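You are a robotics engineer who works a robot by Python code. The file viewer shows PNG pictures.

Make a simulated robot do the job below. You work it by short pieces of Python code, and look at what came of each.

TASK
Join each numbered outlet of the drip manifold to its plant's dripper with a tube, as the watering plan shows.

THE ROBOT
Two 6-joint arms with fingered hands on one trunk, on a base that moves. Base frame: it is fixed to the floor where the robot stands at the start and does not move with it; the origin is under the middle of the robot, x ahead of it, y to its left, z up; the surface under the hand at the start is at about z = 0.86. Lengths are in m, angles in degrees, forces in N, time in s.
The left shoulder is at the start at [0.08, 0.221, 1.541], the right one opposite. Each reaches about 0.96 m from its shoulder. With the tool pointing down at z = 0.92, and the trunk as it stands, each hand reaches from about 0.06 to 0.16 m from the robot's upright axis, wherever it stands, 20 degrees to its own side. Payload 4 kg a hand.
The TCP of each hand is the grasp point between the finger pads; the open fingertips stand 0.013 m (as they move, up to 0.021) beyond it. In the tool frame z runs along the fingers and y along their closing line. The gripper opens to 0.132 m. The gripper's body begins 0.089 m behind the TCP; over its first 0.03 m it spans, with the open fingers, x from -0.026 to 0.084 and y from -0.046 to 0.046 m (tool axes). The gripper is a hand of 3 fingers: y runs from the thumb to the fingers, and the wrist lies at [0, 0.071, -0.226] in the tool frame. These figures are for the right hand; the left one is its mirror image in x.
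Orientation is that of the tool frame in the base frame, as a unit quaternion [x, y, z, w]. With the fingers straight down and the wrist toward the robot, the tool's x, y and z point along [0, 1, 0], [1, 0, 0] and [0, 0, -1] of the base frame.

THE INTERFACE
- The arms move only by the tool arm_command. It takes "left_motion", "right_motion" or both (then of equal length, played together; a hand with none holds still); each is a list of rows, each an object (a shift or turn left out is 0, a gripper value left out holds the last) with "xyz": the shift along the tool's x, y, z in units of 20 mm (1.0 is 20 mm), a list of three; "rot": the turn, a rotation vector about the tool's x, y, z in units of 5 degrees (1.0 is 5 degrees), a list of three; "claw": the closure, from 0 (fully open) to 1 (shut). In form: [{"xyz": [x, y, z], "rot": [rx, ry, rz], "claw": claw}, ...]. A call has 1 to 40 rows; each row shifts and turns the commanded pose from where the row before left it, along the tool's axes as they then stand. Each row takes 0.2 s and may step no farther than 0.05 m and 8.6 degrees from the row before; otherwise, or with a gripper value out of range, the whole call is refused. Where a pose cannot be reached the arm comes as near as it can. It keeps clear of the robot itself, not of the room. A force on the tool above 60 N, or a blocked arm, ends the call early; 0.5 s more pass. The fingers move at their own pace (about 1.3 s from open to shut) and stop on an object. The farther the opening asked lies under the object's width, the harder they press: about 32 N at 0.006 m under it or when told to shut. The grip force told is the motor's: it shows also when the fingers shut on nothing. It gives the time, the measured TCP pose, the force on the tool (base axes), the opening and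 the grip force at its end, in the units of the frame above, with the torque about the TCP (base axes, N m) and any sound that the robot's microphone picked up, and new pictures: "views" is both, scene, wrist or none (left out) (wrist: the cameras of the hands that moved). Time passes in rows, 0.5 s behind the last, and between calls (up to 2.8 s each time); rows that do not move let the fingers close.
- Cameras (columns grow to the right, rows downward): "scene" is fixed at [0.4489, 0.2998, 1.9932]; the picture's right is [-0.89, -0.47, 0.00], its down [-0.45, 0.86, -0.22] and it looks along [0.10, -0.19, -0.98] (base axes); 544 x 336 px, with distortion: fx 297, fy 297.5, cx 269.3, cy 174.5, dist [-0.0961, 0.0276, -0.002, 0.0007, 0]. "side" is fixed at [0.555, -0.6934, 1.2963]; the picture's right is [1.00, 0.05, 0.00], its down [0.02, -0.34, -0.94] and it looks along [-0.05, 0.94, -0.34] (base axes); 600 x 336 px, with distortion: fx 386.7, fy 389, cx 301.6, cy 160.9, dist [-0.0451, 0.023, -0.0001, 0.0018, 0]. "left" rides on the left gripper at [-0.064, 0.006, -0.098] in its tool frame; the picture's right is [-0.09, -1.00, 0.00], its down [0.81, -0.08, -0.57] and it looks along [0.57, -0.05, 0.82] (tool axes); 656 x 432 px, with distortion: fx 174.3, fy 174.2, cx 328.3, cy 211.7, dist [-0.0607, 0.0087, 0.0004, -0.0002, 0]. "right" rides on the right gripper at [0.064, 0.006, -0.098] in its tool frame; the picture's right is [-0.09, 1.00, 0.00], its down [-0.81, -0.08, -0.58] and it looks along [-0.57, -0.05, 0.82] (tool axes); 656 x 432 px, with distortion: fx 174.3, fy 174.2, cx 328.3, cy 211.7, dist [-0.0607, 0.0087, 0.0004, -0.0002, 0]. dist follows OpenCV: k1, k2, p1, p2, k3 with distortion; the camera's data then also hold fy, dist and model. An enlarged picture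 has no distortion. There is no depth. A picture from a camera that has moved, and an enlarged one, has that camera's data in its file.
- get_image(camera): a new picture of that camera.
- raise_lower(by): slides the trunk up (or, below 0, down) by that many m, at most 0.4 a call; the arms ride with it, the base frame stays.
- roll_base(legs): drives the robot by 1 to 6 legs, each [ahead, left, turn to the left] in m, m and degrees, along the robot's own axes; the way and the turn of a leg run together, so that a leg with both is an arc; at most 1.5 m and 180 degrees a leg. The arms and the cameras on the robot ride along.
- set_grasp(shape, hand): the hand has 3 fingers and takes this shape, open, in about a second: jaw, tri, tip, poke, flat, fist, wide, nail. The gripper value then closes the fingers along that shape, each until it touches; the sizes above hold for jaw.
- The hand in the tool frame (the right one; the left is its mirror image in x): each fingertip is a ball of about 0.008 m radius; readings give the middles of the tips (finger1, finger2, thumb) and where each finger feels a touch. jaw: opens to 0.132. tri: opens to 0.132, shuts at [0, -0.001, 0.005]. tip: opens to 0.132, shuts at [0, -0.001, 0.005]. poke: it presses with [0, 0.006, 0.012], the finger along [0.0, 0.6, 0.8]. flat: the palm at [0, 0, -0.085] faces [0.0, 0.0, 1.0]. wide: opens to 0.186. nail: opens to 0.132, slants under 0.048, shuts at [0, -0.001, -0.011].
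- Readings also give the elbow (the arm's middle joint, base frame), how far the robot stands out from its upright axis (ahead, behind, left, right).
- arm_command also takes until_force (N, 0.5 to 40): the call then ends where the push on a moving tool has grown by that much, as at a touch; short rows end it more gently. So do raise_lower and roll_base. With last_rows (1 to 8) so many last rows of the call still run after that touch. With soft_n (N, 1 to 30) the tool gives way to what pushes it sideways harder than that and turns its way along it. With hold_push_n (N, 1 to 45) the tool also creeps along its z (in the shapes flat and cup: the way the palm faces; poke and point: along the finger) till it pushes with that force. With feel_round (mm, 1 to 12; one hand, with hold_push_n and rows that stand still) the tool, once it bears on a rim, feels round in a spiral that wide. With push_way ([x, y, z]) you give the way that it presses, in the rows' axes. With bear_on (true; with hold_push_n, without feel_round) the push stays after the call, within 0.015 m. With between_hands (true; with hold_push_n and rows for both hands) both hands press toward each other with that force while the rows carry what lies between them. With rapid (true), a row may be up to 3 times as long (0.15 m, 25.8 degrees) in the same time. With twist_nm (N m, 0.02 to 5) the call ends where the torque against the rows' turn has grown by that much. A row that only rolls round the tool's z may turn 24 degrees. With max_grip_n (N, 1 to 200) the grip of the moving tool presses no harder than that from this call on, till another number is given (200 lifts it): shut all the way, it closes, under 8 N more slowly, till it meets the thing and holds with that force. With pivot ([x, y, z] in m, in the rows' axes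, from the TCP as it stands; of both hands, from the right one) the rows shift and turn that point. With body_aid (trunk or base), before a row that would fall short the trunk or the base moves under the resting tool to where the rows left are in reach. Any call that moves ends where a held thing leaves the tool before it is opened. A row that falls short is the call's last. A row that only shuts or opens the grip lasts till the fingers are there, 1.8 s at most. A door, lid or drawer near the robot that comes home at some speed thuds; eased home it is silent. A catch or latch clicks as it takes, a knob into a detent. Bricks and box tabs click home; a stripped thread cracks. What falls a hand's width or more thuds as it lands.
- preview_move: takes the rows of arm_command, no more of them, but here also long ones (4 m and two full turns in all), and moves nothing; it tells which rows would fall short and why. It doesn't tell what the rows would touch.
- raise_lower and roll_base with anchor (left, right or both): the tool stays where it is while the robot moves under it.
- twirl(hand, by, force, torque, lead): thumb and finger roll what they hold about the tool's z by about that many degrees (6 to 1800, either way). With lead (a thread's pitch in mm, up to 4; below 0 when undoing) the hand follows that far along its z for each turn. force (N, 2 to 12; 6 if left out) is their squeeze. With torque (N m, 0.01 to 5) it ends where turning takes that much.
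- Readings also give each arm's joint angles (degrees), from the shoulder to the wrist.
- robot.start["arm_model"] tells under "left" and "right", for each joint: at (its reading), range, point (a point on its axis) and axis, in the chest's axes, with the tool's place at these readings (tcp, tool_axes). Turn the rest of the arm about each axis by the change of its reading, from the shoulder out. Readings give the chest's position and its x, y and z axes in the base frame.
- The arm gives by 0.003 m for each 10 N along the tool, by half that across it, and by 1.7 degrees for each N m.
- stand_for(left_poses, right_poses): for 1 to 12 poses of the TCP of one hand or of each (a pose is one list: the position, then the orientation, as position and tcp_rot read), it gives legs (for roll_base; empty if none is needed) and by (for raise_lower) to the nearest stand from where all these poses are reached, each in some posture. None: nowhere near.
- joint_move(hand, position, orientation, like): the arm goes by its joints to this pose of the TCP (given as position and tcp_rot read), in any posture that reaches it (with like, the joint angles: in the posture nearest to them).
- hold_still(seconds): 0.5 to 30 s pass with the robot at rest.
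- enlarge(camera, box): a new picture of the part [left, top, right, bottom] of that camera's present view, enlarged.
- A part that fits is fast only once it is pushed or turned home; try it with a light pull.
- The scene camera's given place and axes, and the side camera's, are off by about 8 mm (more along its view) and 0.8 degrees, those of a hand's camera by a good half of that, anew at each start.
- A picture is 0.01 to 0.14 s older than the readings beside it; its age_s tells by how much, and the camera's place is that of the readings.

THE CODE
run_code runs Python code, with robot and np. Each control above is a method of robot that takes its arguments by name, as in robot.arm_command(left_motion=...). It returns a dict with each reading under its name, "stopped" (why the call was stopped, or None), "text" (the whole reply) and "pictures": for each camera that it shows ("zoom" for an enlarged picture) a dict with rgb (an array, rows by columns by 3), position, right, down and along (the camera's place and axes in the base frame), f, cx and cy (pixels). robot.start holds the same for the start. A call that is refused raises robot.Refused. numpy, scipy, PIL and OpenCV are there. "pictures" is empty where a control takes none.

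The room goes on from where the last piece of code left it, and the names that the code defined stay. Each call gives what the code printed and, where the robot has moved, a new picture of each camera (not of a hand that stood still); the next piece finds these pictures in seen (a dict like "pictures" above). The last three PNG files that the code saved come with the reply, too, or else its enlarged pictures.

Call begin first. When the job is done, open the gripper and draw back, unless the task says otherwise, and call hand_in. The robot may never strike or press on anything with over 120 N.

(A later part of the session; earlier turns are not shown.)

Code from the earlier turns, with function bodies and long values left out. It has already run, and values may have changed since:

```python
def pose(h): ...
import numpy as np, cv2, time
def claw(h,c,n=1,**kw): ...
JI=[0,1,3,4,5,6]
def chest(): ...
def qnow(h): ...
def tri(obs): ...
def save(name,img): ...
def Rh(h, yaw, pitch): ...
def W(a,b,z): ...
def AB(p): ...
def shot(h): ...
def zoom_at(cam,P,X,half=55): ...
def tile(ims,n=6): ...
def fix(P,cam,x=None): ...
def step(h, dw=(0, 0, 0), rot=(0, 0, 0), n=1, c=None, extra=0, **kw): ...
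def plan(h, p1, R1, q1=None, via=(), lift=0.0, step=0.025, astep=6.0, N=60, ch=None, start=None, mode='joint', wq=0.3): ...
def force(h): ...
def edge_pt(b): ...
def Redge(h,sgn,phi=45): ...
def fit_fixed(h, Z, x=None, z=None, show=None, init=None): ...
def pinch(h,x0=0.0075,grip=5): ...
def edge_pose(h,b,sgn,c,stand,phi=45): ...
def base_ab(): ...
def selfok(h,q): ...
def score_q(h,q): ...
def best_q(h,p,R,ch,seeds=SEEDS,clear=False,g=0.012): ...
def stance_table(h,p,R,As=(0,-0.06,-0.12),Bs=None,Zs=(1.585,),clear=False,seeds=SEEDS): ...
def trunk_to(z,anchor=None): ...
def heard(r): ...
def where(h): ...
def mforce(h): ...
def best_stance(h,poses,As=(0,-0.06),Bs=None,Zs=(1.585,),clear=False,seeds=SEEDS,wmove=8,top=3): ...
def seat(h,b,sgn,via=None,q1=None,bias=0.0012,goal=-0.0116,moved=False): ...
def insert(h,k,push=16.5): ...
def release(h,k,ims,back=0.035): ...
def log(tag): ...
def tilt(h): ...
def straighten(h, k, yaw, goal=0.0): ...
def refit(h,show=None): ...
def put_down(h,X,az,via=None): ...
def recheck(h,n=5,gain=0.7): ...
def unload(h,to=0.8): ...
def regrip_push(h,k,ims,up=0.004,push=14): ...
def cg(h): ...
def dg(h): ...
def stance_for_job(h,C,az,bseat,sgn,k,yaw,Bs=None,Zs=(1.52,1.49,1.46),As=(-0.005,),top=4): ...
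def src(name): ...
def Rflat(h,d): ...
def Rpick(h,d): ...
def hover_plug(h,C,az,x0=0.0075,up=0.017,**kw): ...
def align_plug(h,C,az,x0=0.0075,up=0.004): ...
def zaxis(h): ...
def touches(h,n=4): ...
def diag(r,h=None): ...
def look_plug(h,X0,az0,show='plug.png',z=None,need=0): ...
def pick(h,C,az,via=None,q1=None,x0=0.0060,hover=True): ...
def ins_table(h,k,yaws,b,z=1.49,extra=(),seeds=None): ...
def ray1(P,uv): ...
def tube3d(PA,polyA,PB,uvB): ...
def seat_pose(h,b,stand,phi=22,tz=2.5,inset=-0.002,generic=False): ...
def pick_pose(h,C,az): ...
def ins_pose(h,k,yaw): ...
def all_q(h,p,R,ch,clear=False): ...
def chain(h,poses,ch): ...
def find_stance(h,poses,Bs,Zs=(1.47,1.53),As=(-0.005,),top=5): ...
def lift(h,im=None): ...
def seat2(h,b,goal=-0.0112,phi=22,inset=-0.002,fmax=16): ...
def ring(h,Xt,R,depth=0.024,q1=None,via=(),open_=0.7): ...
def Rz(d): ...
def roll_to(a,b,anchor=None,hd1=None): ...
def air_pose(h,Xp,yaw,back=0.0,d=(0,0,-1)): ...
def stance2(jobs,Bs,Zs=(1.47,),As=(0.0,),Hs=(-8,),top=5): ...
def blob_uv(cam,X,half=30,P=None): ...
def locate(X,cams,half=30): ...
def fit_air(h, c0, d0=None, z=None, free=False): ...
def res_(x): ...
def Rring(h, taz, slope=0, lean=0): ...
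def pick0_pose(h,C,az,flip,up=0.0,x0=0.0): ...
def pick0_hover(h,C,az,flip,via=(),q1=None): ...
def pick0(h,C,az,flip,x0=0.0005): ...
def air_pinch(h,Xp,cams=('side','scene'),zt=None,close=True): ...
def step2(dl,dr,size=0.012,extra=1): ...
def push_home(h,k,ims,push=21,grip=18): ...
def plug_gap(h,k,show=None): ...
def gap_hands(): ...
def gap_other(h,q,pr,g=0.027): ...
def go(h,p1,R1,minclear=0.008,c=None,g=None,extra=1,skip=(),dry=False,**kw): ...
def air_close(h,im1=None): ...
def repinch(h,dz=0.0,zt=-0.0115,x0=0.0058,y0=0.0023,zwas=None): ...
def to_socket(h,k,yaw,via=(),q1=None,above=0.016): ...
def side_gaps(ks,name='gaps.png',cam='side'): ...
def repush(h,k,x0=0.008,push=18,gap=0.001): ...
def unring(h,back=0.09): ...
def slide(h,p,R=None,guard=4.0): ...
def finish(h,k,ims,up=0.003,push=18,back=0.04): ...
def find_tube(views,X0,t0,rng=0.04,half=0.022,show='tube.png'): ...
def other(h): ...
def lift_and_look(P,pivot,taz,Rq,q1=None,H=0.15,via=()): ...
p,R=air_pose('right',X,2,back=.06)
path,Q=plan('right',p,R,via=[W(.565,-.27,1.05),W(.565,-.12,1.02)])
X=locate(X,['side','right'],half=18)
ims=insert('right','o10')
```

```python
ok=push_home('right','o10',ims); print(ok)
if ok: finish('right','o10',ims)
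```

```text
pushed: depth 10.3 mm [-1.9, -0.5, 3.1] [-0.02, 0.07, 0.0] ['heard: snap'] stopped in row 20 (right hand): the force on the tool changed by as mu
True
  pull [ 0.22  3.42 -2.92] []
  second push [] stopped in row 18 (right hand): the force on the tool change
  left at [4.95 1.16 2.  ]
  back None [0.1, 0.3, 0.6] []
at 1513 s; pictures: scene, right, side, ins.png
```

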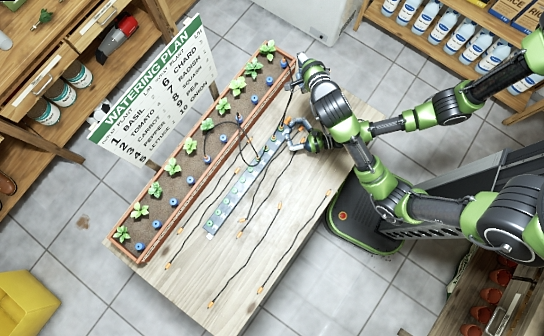

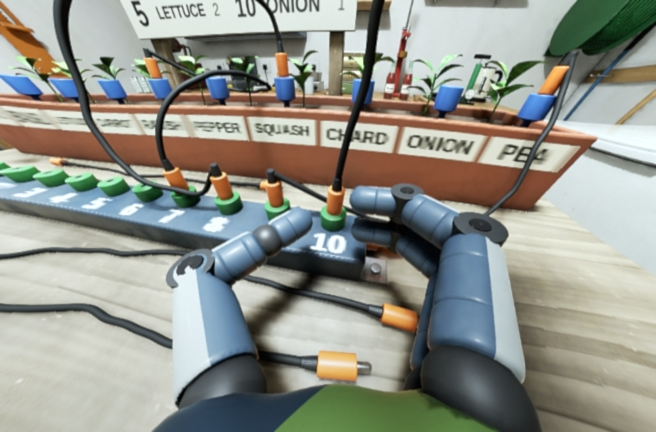

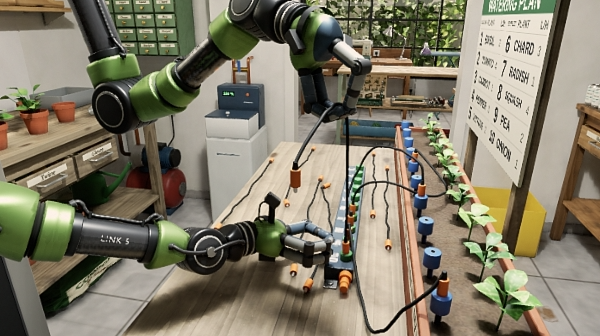

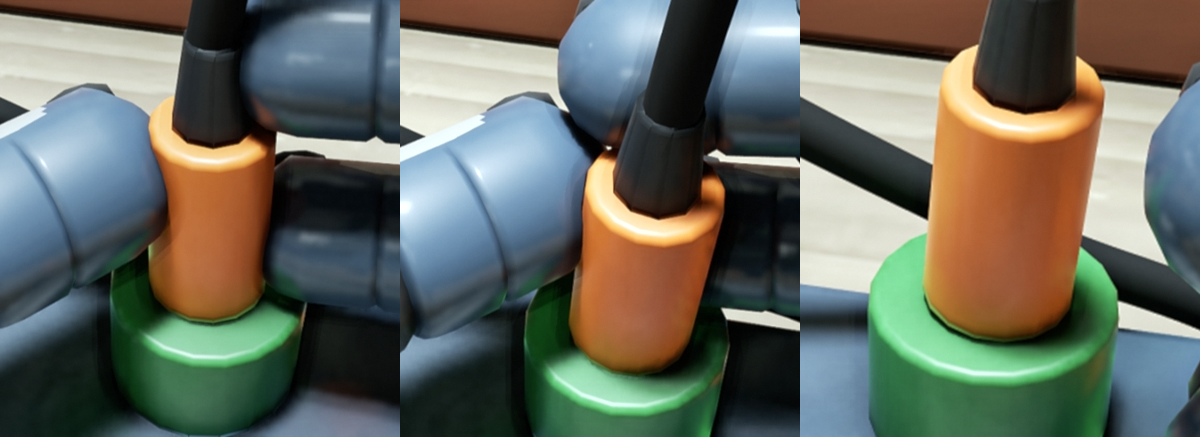

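```python
Ps=fix(shot('side'),'side'); Pl=fix(shot('left'),'left'); Pc=fix(shot('scene'),'scene')
save('a.png',tile([Pl['rgb'],cv2.resize(zoom_at('scene',Pc,W(.56,-.12,1.08),50)['rgb'],(656,432))],2))
for pos in (W(.70,-.05,1.19),W(.74,-.04,1.18)):
  for taz in (55,65,75):
    for lean in (30,38,48):
        print(np.round(AB(pos),2),taz,lean,[(round(s),np.round(q[JI]).astype(int).tolist()) for s,q in all_q('left',pos,Rring('left',taz,0,lean),chest()) if q[5]<0])
for yaw in (3,-5,10):
    print(yaw,[(round(s),np.round(q[JI]).astype(int).tolist()) for s,q in all_q('right',*ins_pose('right','d9',yaw),chest())],[(round(s),np.round(q[JI]).astype(int).tolist()) for s,q in all_q('right',*air_pose('right',W(.66,-.12,1.06),yaw,back=.045),chest())])
print(np.round(qnow('right')))
```

```text
[ 0.7  -0.05  1.19] 55 30 [(21, [-12, 28, 97, 34, -62, 151])]
[ 0.7  -0.05  1.19] 55 38 [(26, [-10, 23, 99, 41, -54, 146])]
[ 0.7  -0.05  1.19] 55 48 [(37, [-9, 19, 99, 53, -45, 135])]
[ 0.7  -0.05  1.19] 65 30 [(9, [-15, 26, 100, 20, -58, 163])]
[ 0.7  -0.05  1.19] 65 38 [(13, [-14, 21, 102, 25, -49, 159])]
[ 0.7  -0.05  1.19] 65 48 [(22, [-13, 16, 103, 35, -37, 150])]
[ 0.7  -0.05  1.19] 75 30 []
[ 0.7  -0.05  1.19] 75 38 []
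[ 0.7  -0.05  1.19] 75 48 [(1, [-18, 15, 105, 10, -32, 171])]
[ 0.74 -0.04  1.18] 55 30 [(26, [-10, 32, 87, 37, -59, 146])]
[ 0.74 -0.04  1.18] 55 38 [(31, [-9, 28, 89, 44, -51, 141])]
[ 0.74 -0.04  1.18] 55 48 [(43, [-8, 24, 90, 58, -43, 129])]
[ 0.74 -0.04  1.18] 65 30 [(13, [-13, 31, 90, 23, -54, 159])]
[ 0.74 -0.04  1.18] 65 38 [(18, [-12, 26, 93, 29, -46, 154])]
[ 0.74 -0.04  1.18] 65 48 [(28, [-12, 22, 94, 41, -34, 144])]
[ 0.74 -0.04  1.18] 75 30 []
[ 0.74 -0.04  1.18] 75 38 [(1, [-16, 25, 95, 10, -42, 171])]
[ 0.74 -0.04  1.18] 75 48 [(6, [-16, 20, 96, 15, -29, 166])]
3 [(31, [-9, 15, 60, 105, -35, -24]), (16, [-9, 15, 60, -75, 35, 156])] [(13, [-13, -7, 93, 96, -30, -7])]
-5 [(32, [-13, 14, 60, 114, -24, -31]), (23, [-13, 14, 60, -66, 24, 149])] [(13, [-19, -7, 93, 102, -16, -13]), (5, [-19, -7, 93, -78, 16, 167])]
10 [(30, [-6, 16, 57, 100, -44, -21]), (13, [-6, 16, 57, -80, 44, 159])] [(14, [-7, -6, 93, 94, -42, -5])]
[-34.   4.   0.  61. -24.  20. 110.]
at 1513 s; pictures: a.png
```

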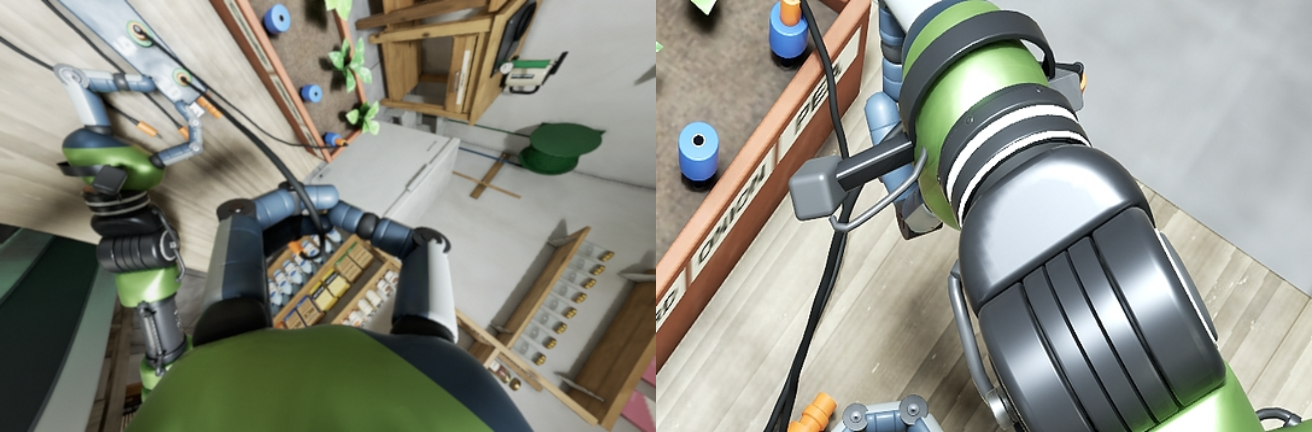

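```python
claw('left',1.0,n=2,max_grip_n=1.5)
ok=slide('left',W(.71,-.045,1.175),Rring('left',65,0,38),guard=3)
step('left',extra=6)
step('right',W(-0.02,0,0.0),n=2)
Ps=fix(shot('side'),'side'); save('a.png',zoom_at('side',Ps,W(.64,-.1,1.06),110)['rgb'])
```

```text
slide None [-1.1 -0.2 -2.7] [ 0.708 -0.045  1.175] []
at 1523 s; pictures: scene, right, left, side, a.png
```

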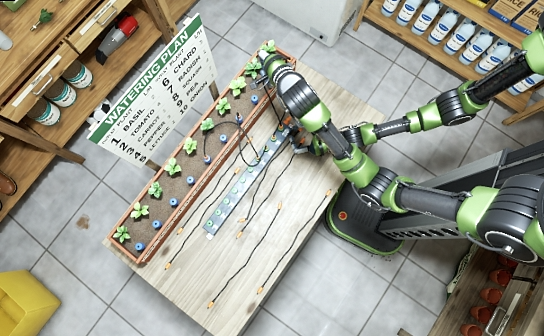

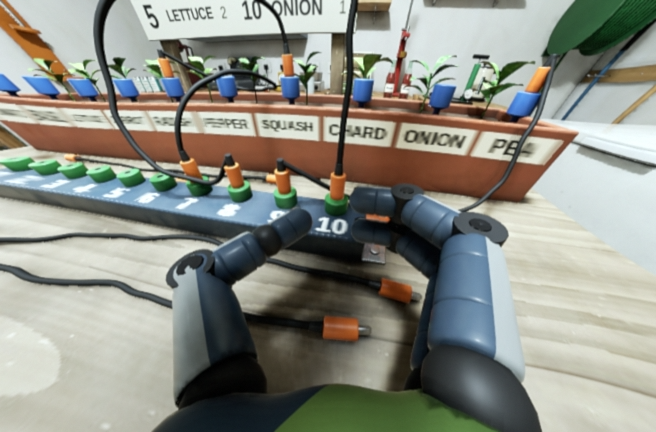

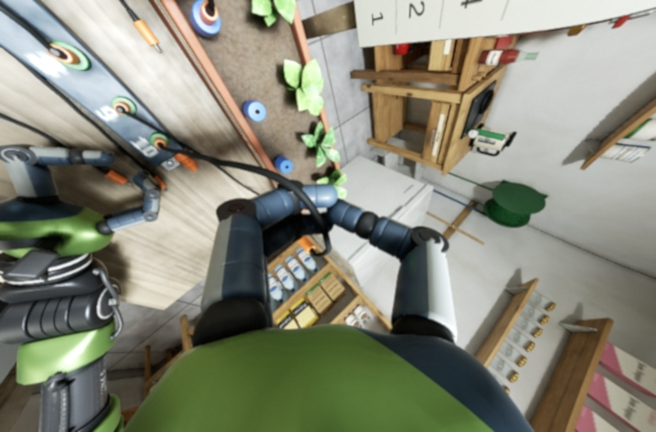

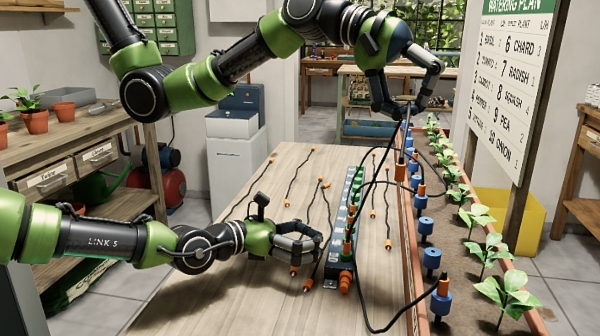

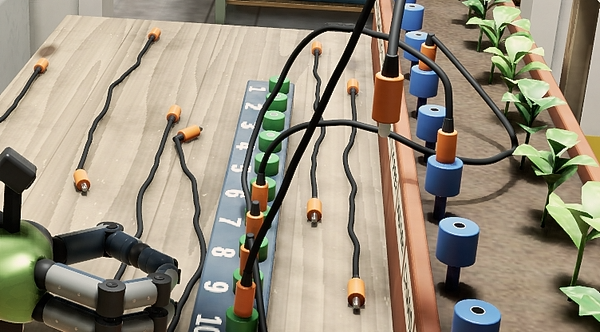

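```python
step('left',W(-0.008,0.003,-0.012),n=3,extra=5); print(AB(mforce('left')))
Ps=fix(shot('side'),'side'); Pl=fix(shot('left'),'left')
X=np.array(tri([(Ps,(394,179)),(Pl,(305,243))])); print(np.round(AB(X),3))
X=locate(X,['side','left'],half=20)
side_gaps(['o10','o9','o8'])
```

```text
[ 0.0041 -0.0297 -0.19  ]
[ 0.672 -0.137  1.107]
  located [ 0.6734 -0.1339  1.11  ] miss mm [3.3 3.3]
at 1528 s; pictures: scene, left, side, loc.png, gaps.png
```

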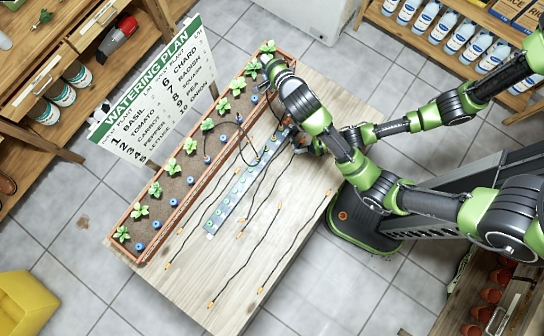

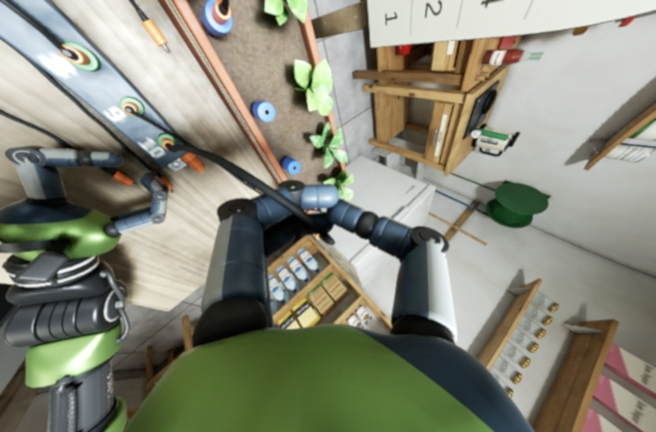

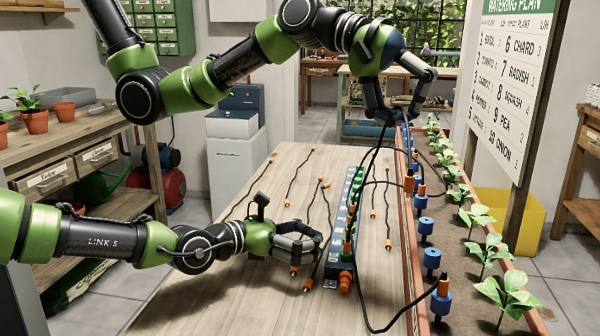

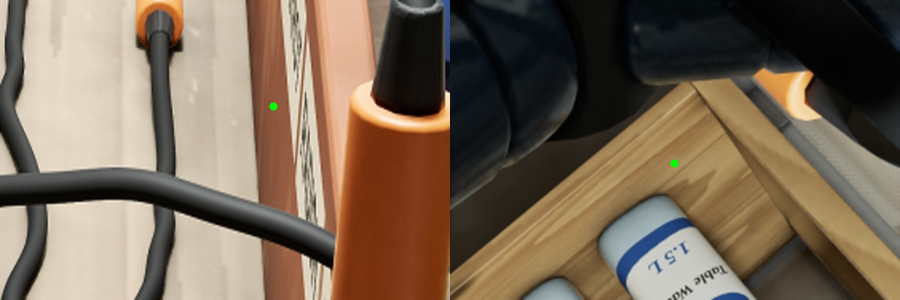

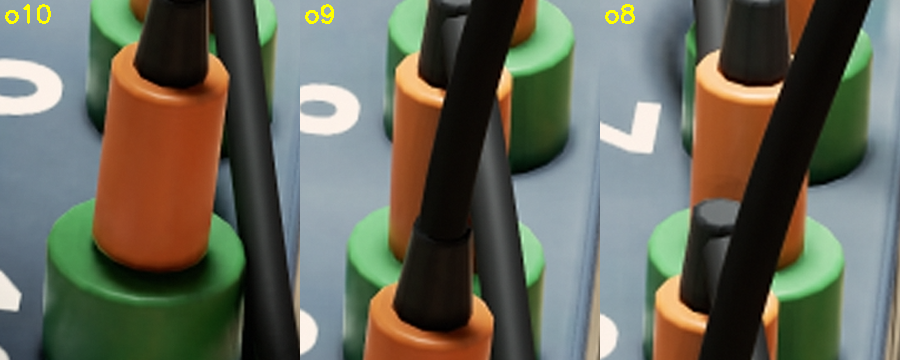

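```python
Ps=fix(shot('side'),'side'); Pl=fix(shot('left'),'left')
X=np.array(tri([(Ps,(409,184)),(Pl,(320,232))])); print(np.round(AB(X),3))
p,R=air_pose('right',X,0,back=.075)
sol=all_q('right',p,R,chest()); print([(round(s),np.round(q[JI]).astype(int).tolist()) for s,q in sol])
q1=[q for s,q in sol if q[5]<0][0]
path,Q=plan('right',p,R,via=[W(.55,-.04,.97),W(.57,-.11,1.04)],q1=q1)
for (pp_,RR),q in zip(path,Q): print(np.round(AB(pp_),3),np.round(AB(RR[:,2]),2),np.round(q[JI]).astype(int),gap_other('right',q,(pp_,RR),0.03))
```

```text
[ 0.694 -0.142  1.104]
[(11, [-11, -9, 103, 83, -29, 8])]
[ 0.566 -0.009  0.925] [ 0.98  0.17 -0.07] [-36   1  64 -19  18 105] (0.162, 'fore', 'cam')
[ 0.562 -0.018  0.938] [ 0.99  0.13 -0.08] [-37  -1  70 -10  14  97] (0.15, 'fore', 'cam')
[ 0.557 -0.027  0.952] [ 0.99  0.1  -0.08] [-38  -4  75  -2  10  90] (0.14, 'fore', 'cam')
[ 0.55  -0.039  0.969] [ 0.99  0.09 -0.09] [-38  -6  82   6   6  82] (0.129, 'fore', 'wrist')
[ 0.554 -0.054  0.984] [ 0.99  0.06 -0.1 ] [-36  -8  87  13   3  75] (0.124, 'fore', 'wrist')
[ 0.558 -0.069  0.999] [ 0.99  0.04 -0.12] [-34 -10  91  20  -1  68] (0.124, 'fore', 'wrist')
[ 0.563 -0.084  1.014] [ 0.99  0.03 -0.13] [-32 -11  95  27  -4  62] (0.129, 'fore', 'wrist')
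[ 0.567 -0.099  1.029] [ 0.99  0.03 -0.13] [-29 -13  99  34  -8  55] (0.132, 'fore', 'cam')
[ 0.573 -0.112  1.044] [ 0.99  0.03 -0.14] [-26 -13 102  42 -11  48] (0.132, 'mj', 'dj')
[ 0.586 -0.12   1.059] [ 0.99  0.04 -0.13] [-23 -13 104  50 -15  40] (0.115, 'mj', 'dj')
[ 0.597 -0.127  1.071] [ 0.99  0.06 -0.11] [-20 -12 104  57 -18  33] (0.103, 'mj', 'dj')
[ 0.607 -0.134  1.083] [ 0.99  0.08 -0.09] [-18 -11 105  65 -21  26] (0.092, 'mj', 'dj')
[ 0.618 -0.14   1.095] [ 0.99  0.1  -0.06] [-15 -11 104  73 -25  18] (0.083, 'mj', 'dj')
[ 0.628 -0.147  1.107] [ 0.99  0.13 -0.01] [-12  -9 103  81 -28  10] (0.077, 'mid', 'dj')
[ 0.631 -0.149  1.11 ] [0.99 0.14 0.  ] [-11  -9 103  83 -29   8] (0.075, 'mid', 'dj')
at 1530 s; pictures: none, as the robot has not moved
```

```python
X=W(.694,-.115,1.09)
p,R=air_pose('right',X,0,back=.08)
sol=all_q('right',p,R,chest()); q1=[q for s,q in sol if q[5]<0][0]
go('right',p,R,via=[W(.555,-.04,.97),W(.58,-.10,1.04)],q1=q1)
step('right',extra=3)
X=locate(X,['side','right'],half=30)
```

```text
rows 13 start (0.021, 'manifold', 'tip') min (0.0339, 'manifold', 'tip') at 1 end (0.1213, 'pd10', 'dj') margin 46 q [-16  -8 100  87 -24   4]
  located [ 0.6909 -0.1371  1.1013] miss mm [0.6 0.6]
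at 1536 s; pictures: scene, right, side, loc.png
```

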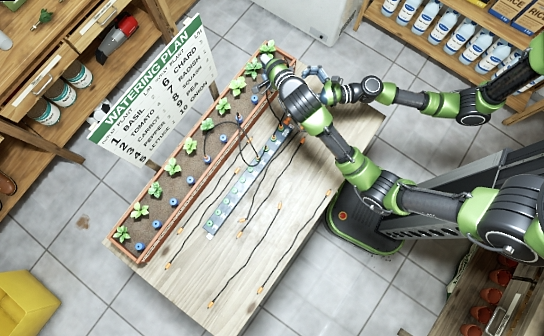

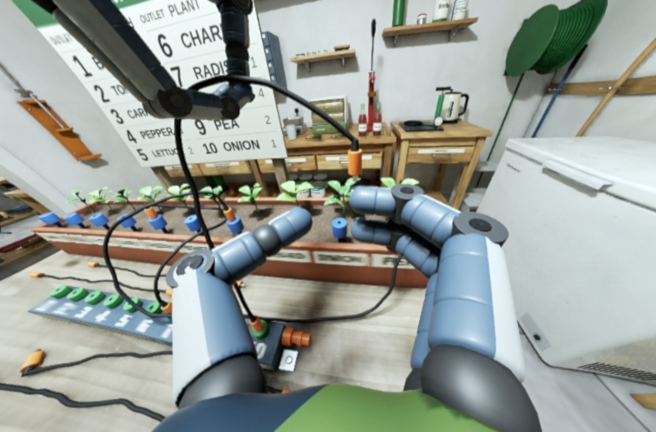

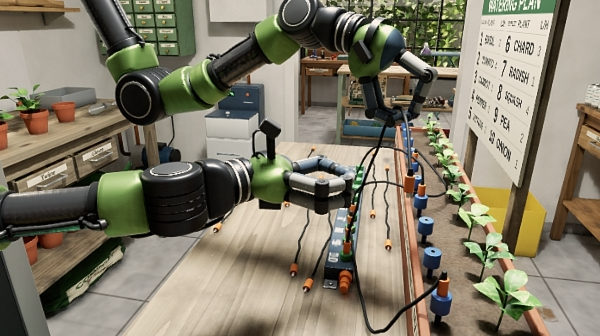

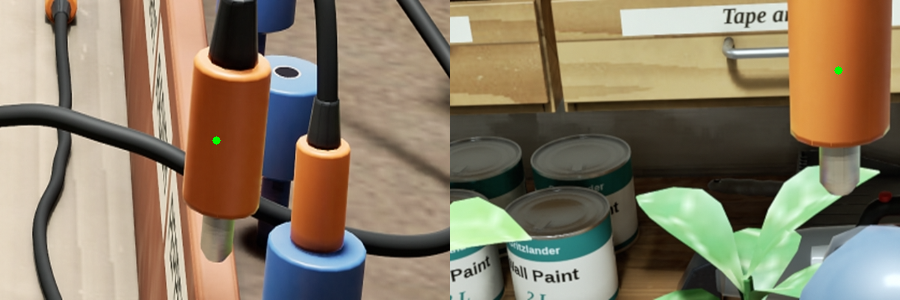

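```python
claw('right',0.7,n=2)
go('right',*air_pose('right',X+[0,0,0.003],0,back=.045))
c,d=air_pinch('right',X+[0,0,0.003],cams=('side',))
```

```text
rows 2 start (0.1199, 'pd10', 'dj') min (0.0968, 'pd10', 'dj') at 2 end (0.0968, 'pd10', 'dj') margin 47 q [-11  -5  99  83 -29   8]
  located [ 0.6908 -0.1385  1.1018] miss mm [0.3 0.3]
  air: c [-5.3  2.3 32.8] tilt y,z [-0.2  2.8] [26, 39, 21] rms 0.57
  air: c [-6.   2.3 33.8] tilt y,z [-0.1  1.8] [25, 39, 21] rms 0.46
  air: c [ -7.2   4.2 -11.5] tilt y,z [-0.2  1.5] [28, 38, 21] rms 0.54
  air: c [ -7.5   4.2 -11.2] tilt y,z [-0.  1.] [28, 39, 20] rms 0.61
  size says dz [1.  0.3]
  air: c [ -5.2   2.2 -11.5] tilt y,z [-0.1  1.8] [27, 35, 20] rms 0.62
  light [[10.7, 4.9, -11.1], [-10.9, 6.3, -10.0], [-1.0, -5.7, -11.8]]
  touches [[11.1, 4.9, -10.7], [-11.0, 6.1, -10.9], [-1.0, -5.2, -12.3]] axis z -11.3 gap 0.0063
  air: c [ -5.9   0.5 -11.3] tilt y,z [-5.3  0.8] [27, 13, 21] rms 0.50
  air: c [ -6.    0.5 -11.2] tilt y,z [-5.3  0.7] [28, 12, 21] rms 0.54
at 1560 s; pictures: scene, right, side, loc.png, air.png
```

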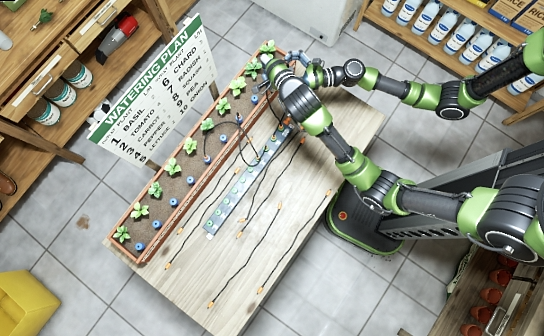

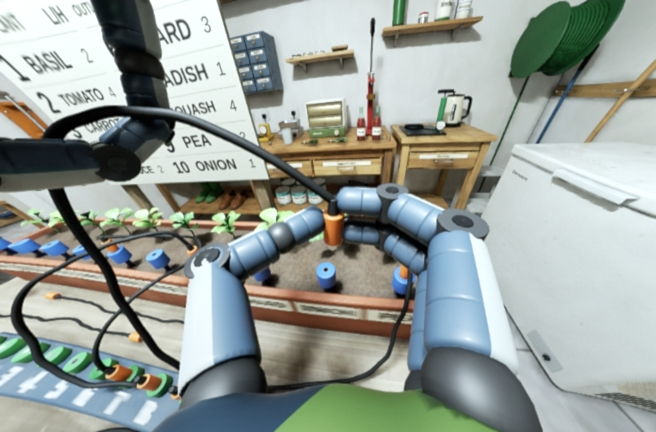

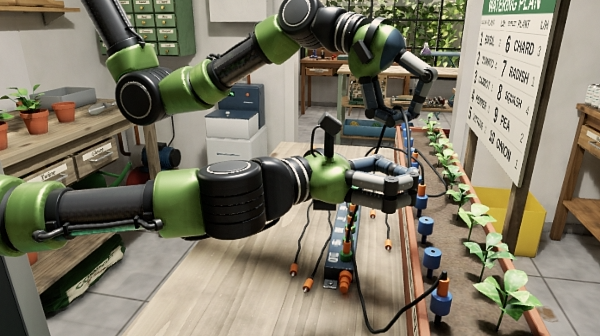

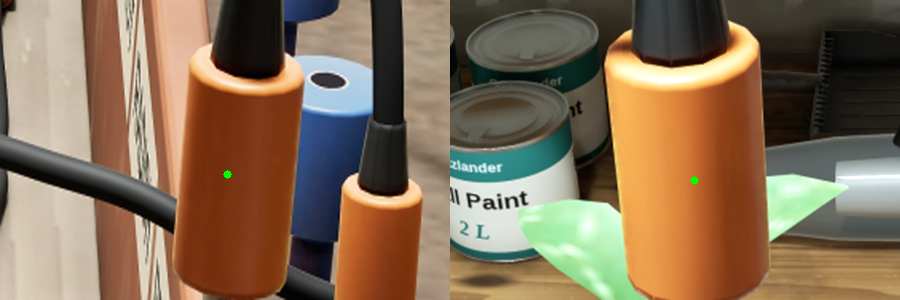

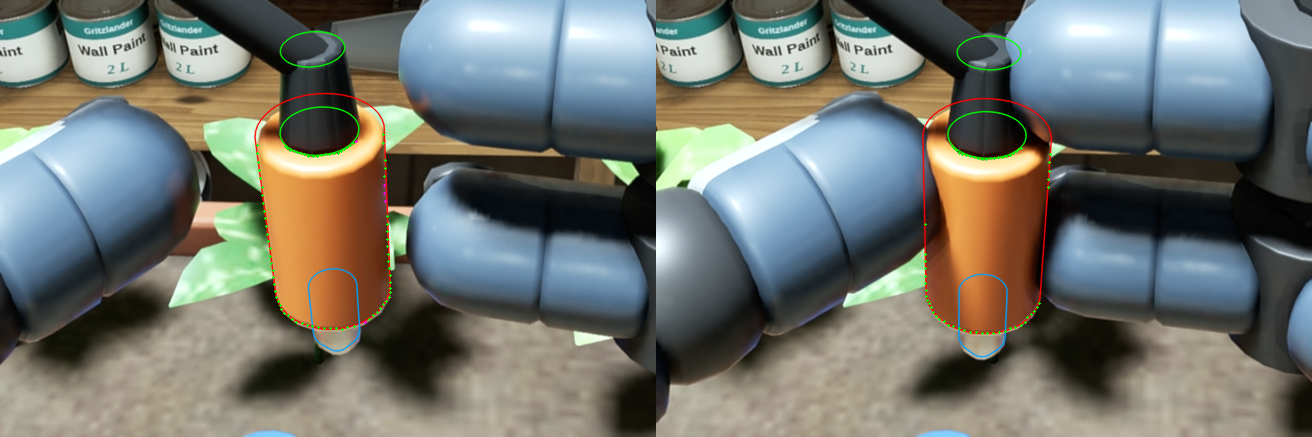

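```python
step2(W(0.012,0.02,-0.04),W(0.03,0.018,-0.045))
to_socket('right','d9',0)
print(AB(mforce('left')),AB(mforce('right')))
ims=insert('right','d9')
```

```text
rows 3 start (0.0388, 'pd10', 'mid') min (0.0223, 'd9', 'tip') at 3 end (0.0223, 'd9', 'tip') margin 63 q [-11  12  67 101 -29 -18]
  air: c [ -6.    0.4 -11.2] tilt y,z [-4.6  0.8] [25, 14, 21] rms 0.53
[ 0.4801 -0.6902 -0.34  ] [ 0.0723  0.0606 -0.04  ]
  hole-tip (a,b,z) mm [  1.57  -0.25 -18.16] hole-known [1.95 0.23] rad 3.99 rms 0.03 ok lean [-0.  -0.3]
  hole-tip (a,b,z) mm [18.49  2.18 -7.03] hole-known [19.71  0.87] rad 9.34 rms 0.05 BAD lean [ 0.  -0.4]
  hole-tip (a,b,z) mm [14.    2.34 -5.72] hole-known [14.5   2.41] rad 6.02 rms 0.01 BAD lean [-0.  -0.2]
  first touch: depth 1.9 mm [-2.1, 1.7, 3.1] [-0.03, 0.04, -0.03] []
at 1574 s; pictures: scene, right, left, side, ins.png
```

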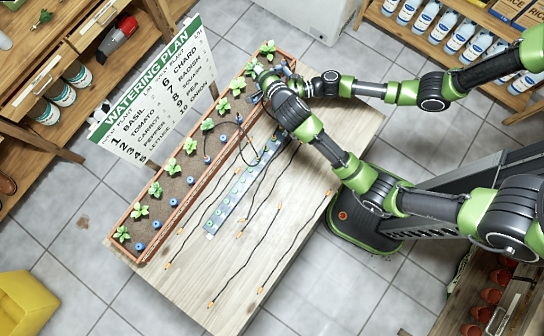

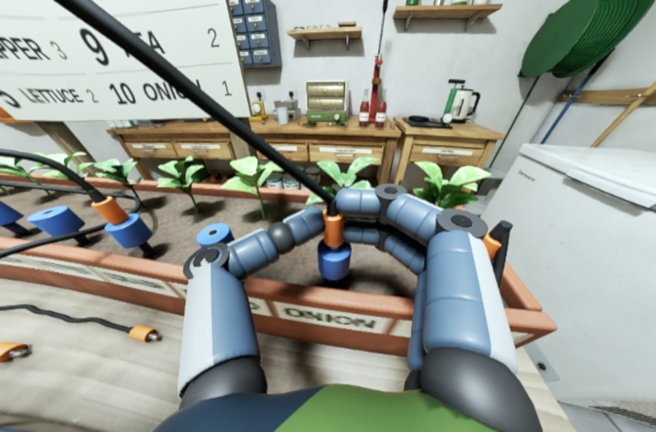

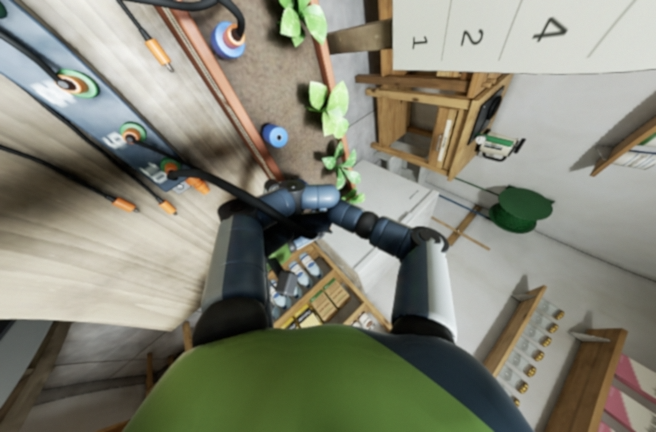

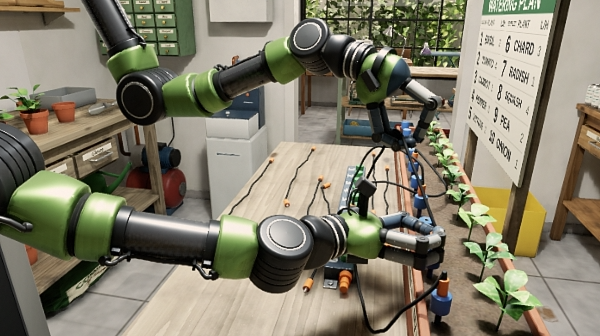

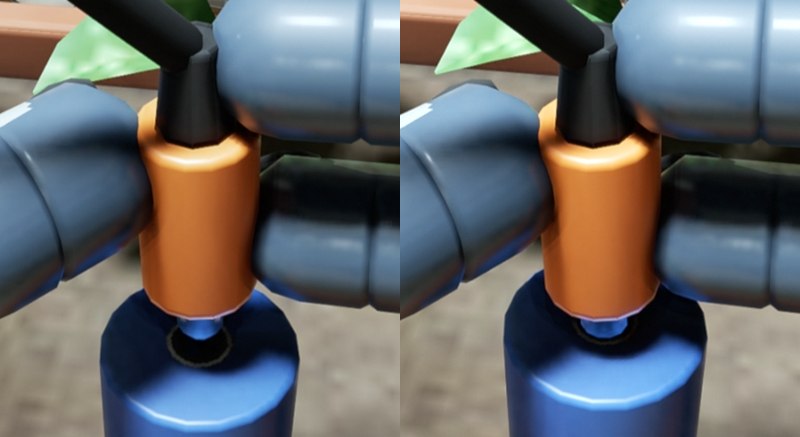

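```python
step('right',[-0.0004,0.0003,0],extra=1)
ok=push_home('right','d9',ims); print(ok)
if ok: finish('right','d9',ims)
```

```text
pushed: depth 9.0 mm [-3.0, 1.1, 6.0] [-0.08, 0.12, -0.03] ['heard: snap'] stopped in row 21 (right hand): the force on the tool changed by as mu
True
  pull [ 1.37  3.44 -1.9 ] []
  second push [] stopped in row 18 (right hand): the force on the tool change
  left at [5.17 1.33 2.44]
  back None [0.0, 0.1, -0.5] []
at 1604 s; pictures: scene, right, side, ins.png
```

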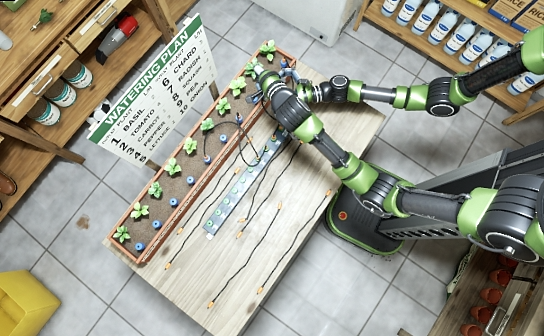

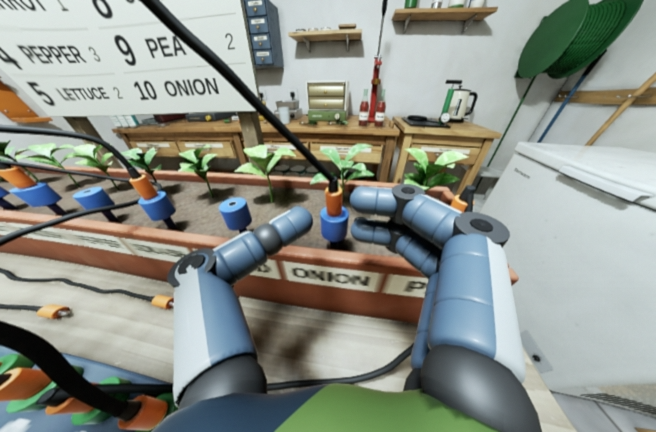

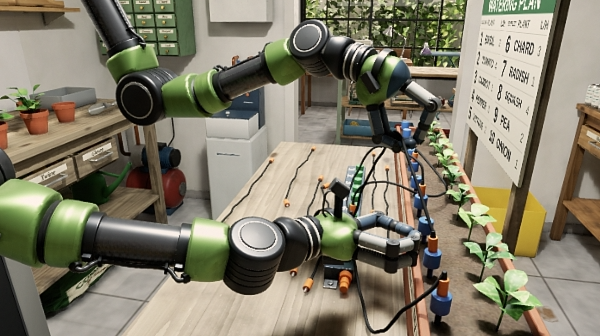

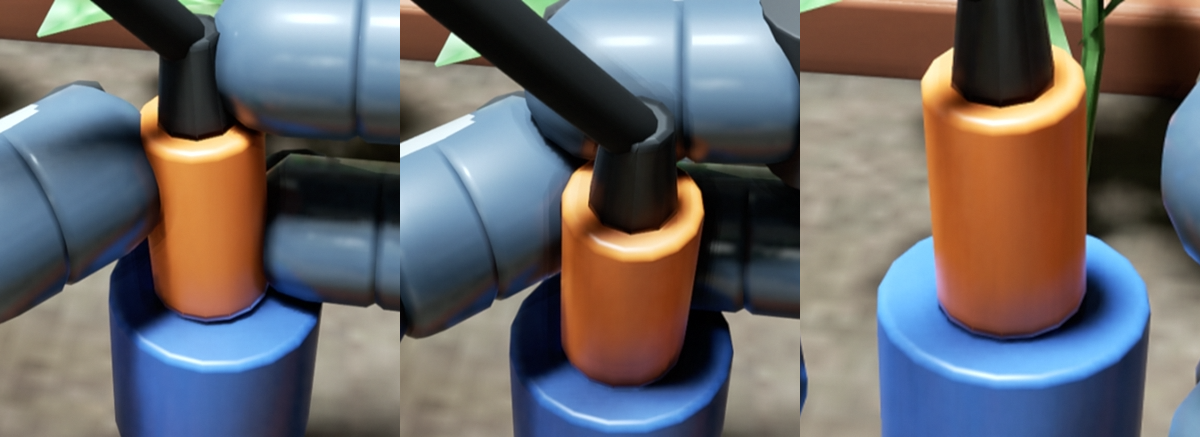

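```python
step('right',W(-0.07,-0.02,0.01),n=5,until_force=3)
go('right',W(.56,-.36,1.10),Rh('right',-15,45),via=[W(.58,-.26,1.05)])
for pos in (W(.66,-.12,1.09),):
  for taz in (35,45,55):
    for lean in (10,20,30):
        print(np.round(AB(pos),2),taz,lean,[(round(s),np.round(q[JI]).astype(int).tolist()) for s,q in all_q('left',pos,Rring('left',taz,0,lean),chest()) if q[5]<0])
print(np.round(AB(pose('left')[0]),3))
```

```text
rows 14 start (0.0756, 'planter', 'dj') min (0.0843, 'planter', 'dj') at 1 end (0.2184, 'planter', 'dj') margin 17 q [ 20 -11 130  44 -81  77]
[ 0.66 -0.12  1.09] 35 10 [(33, [-20, 32, 81, 33, -75, 139])]
[ 0.66 -0.12  1.09] 35 20 [(38, [-17, 27, 85, 42, -68, 134])]
[ 0.66 -0.12  1.09] 35 30 [(40, [-15, 23, 87, 53, -62, 127])]
[ 0.66 -0.12  1.09] 45 10 [(23, [-21, 30, 84, 26, -70, 149])]
[ 0.66 -0.12  1.09] 45 20 [(27, [-19, 25, 89, 33, -63, 145])]
[ 0.66 -0.12  1.09] 45 30 [(35, [-17, 20, 91, 43, -54, 137])]
[ 0.66 -0.12  1.09] 55 10 [(12, [-23, 29, 86, 17, -67, 160])]
[ 0.66 -0.12  1.09] 55 20 [(15, [-22, 23, 91, 22, -58, 157])]
[ 0.66 -0.12  1.09] 55 30 [(21, [-20, 18, 95, 30, -48, 151])]
[ 0.714 -0.024  1.119]
at 1615 s; pictures: scene, right, side
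```

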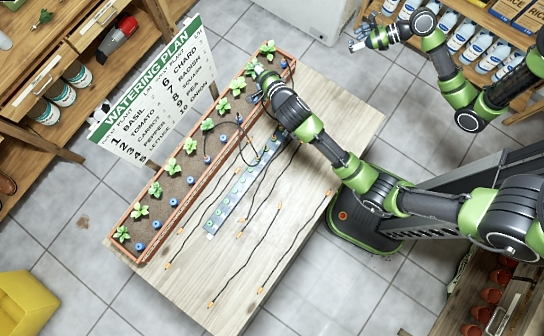

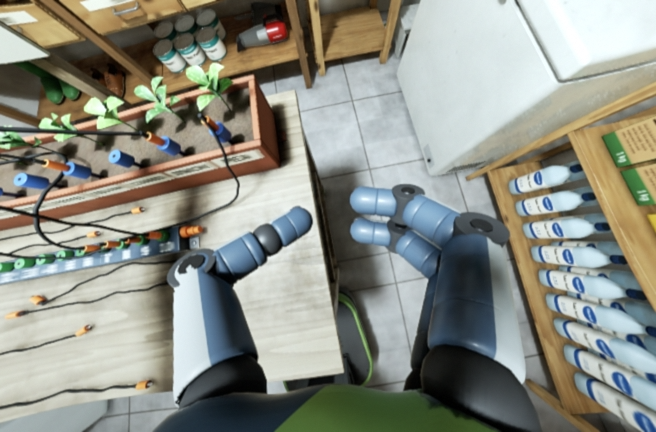

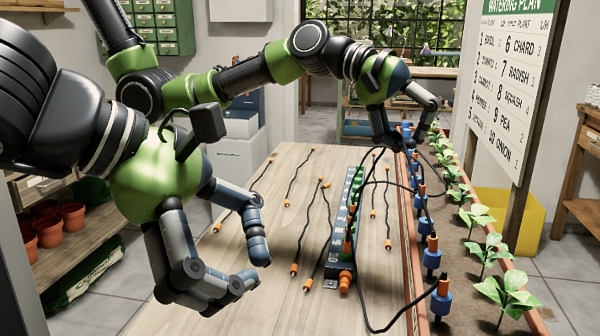

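```python
ok=slide('left',W(.675,-.085,1.10),Rring('left',60,0,22),guard=2)
print(np.round(qnow('left')))
if ok: claw('left',0.05,n=8); step('left',extra=4); print(AB(mforce('left')))
save('a.png',fix(shot('right'),'right')['rgb'])
```

```text
slide None [-0.2  0.   0.2] [ 0.675 -0.085  1.102] []
[-19.  22.   0.  94.  21. -57. 159.]
[ 0.1253 -0.1743  0.18  ]
at 1625 s; pictures: scene, left, side, a.png
```

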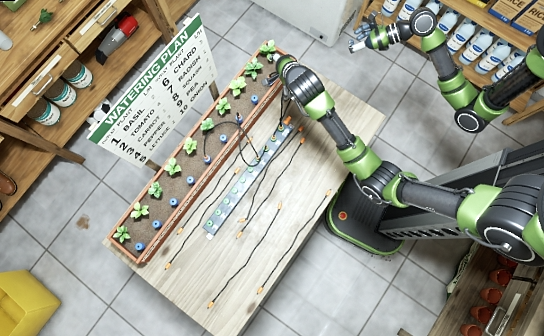

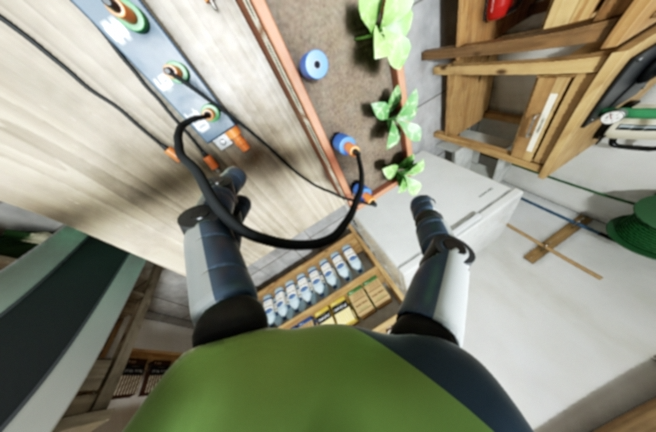

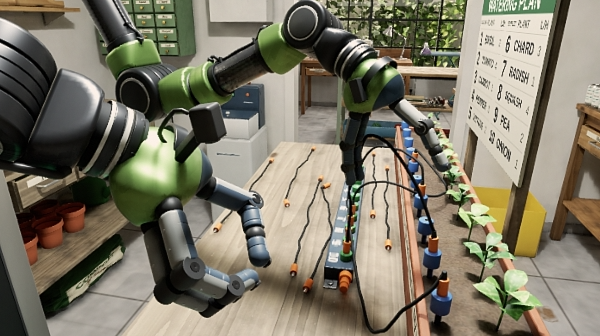

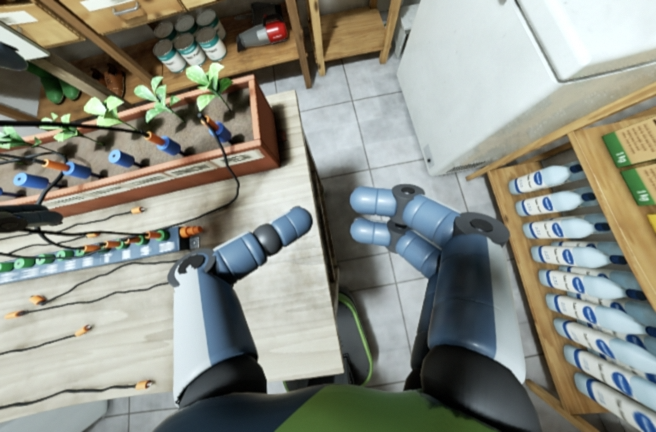

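```python
R=pose('left')[1]
r=step('left',R[:,1]*0.015-R[:,2]*0.03,n=8,until_force=2); print(r['stopped'],AB(mforce('left')))
if not r['stopped']:
    r=step('left',R[:,1]*0.01-R[:,2]*0.06,n=12,until_force=2); print(r['stopped'],AB(mforce('left')))
step('left',extra=5)
```

```text
None [ 0.1253 -0.1743  0.18  ]
None [ 0.1253 -0.1743  0.18  ]
at 1631 s; pictures: scene, left, side
```

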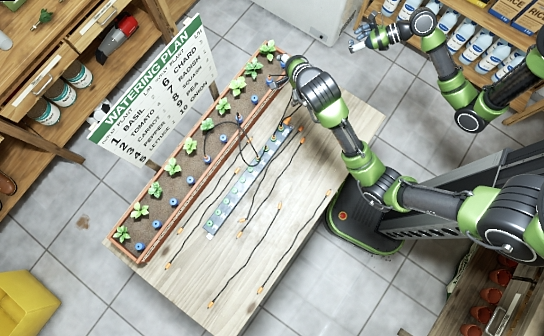

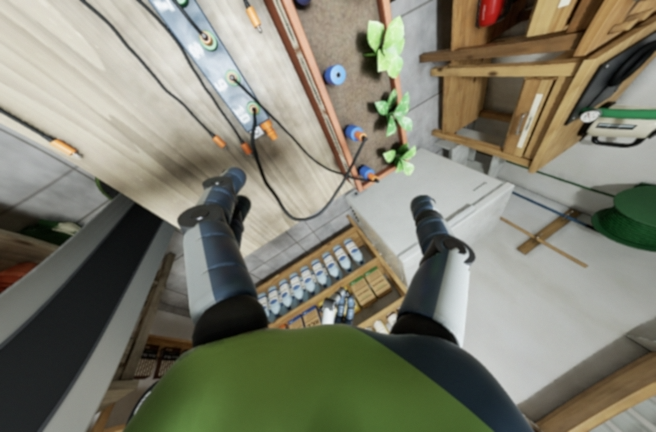

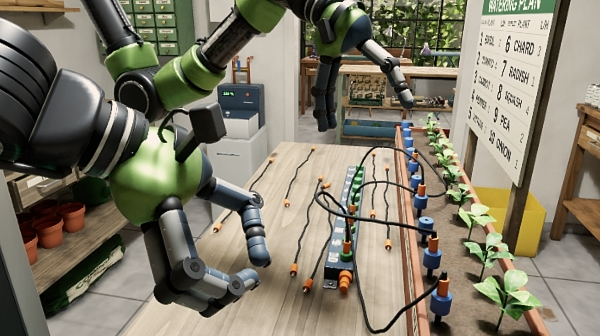

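```python
claw('left',0.83,n=3)
go('left',W(.52,.28,1.20),Rh('left',10,60),via=[W(.58,.05,1.24)])
side_gaps(['o10','o9','d9','d10','d7'])
```

```text
rows 15 start (0.1854, 'pd9', 'tip') min (0.2028, 'plants', 'tip') at 1 end (0.2366, 'table', 'elbow') margin 3 q [  26   19  120   52 -112   95]
at 1637 s; pictures: scene, left, side, gaps.png
```

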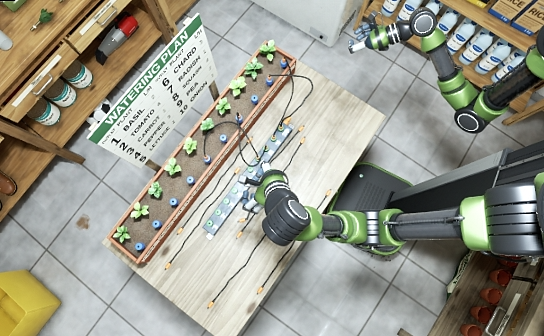

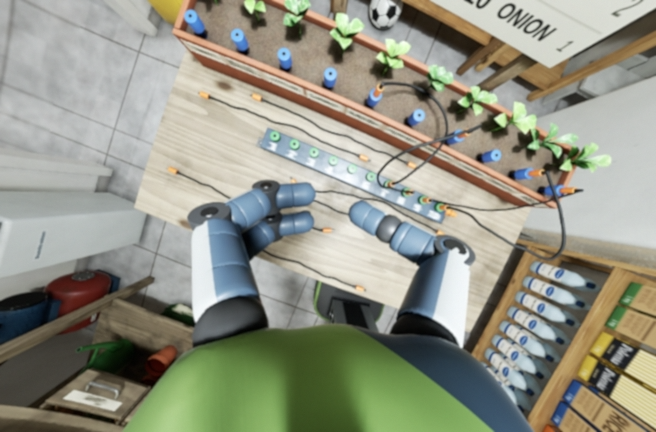

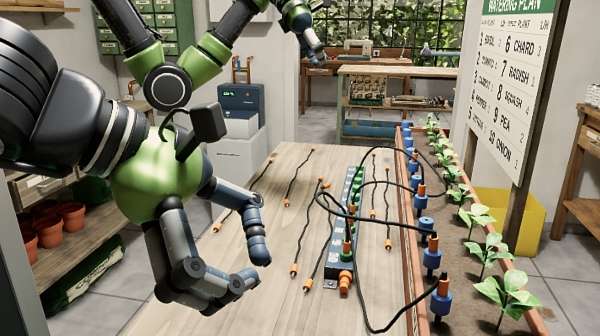

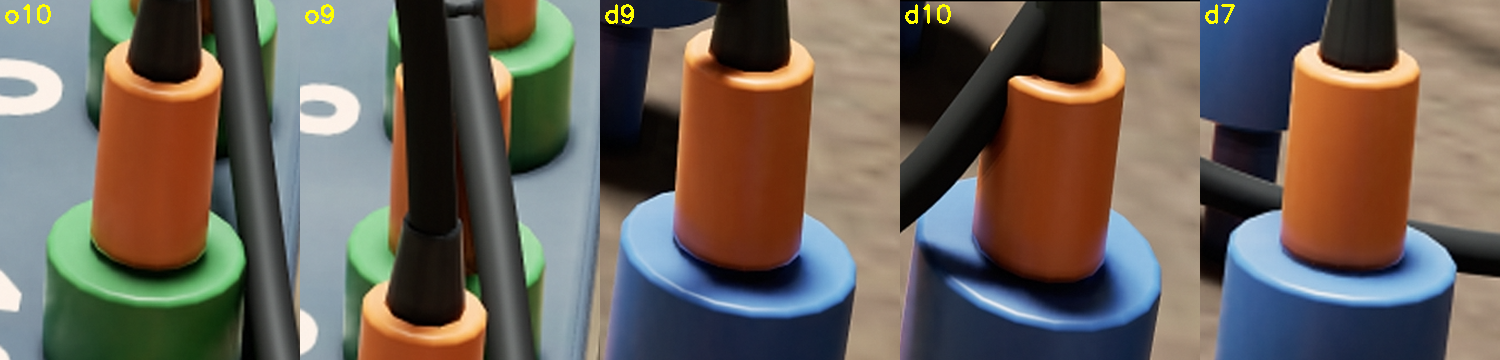

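```python
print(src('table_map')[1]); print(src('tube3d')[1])
Pl=fix(shot('left'),'left'); Z=zoom_at('left',Pl,W(.67,.17,.97),95); save('a.png',Z['rgb'])
Pc=fix(shot('scene'),'scene'); Z=zoom_at('scene',Pc,W(.67,.15,.97),65); save('b.png',Z['rgb'])
```

```text
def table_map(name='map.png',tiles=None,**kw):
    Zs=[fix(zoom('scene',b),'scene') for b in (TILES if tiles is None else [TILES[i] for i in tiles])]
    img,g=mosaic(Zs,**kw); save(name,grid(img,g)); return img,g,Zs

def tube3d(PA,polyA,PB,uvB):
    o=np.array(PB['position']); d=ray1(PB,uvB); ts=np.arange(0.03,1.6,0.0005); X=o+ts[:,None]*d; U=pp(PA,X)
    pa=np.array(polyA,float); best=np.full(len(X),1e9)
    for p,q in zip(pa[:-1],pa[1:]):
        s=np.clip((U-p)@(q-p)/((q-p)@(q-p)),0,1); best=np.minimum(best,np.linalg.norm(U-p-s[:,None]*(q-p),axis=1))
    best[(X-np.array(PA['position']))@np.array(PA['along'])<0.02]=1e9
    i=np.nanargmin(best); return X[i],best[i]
at 1637 s; pictures: a.png, b.png
```

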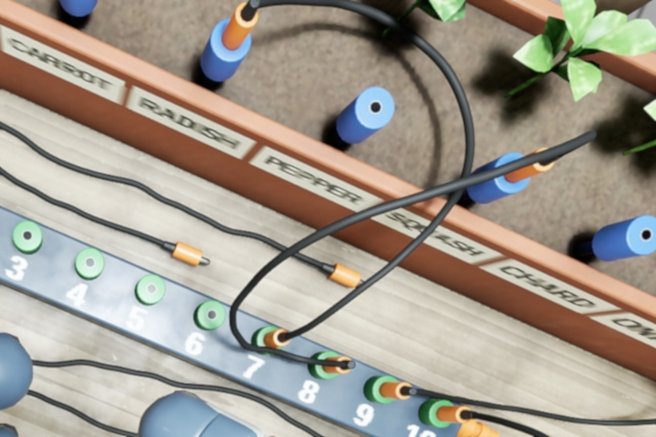

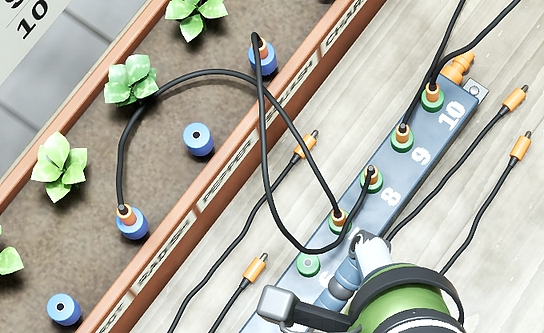

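```python
ZL=fix(zoom_at('left',Pl,W(.67,.17,.97),95),'left')
Ps=fix(shot('side'),'side'); ZS=fix(zoom_at('side',Ps,W(.67,.14,1.0),62),'side'); save('a.png',cv2.resize(ZS['rgb'],None,fx=2,fy=2,interpolation=cv2.INTER_CUBIC))
save('b.png',cv2.resize(ZL['rgb'],None,fx=2,fy=2,interpolation=cv2.INTER_CUBIC))
```

```text
at 1637 s; pictures: a.png, b.png
```

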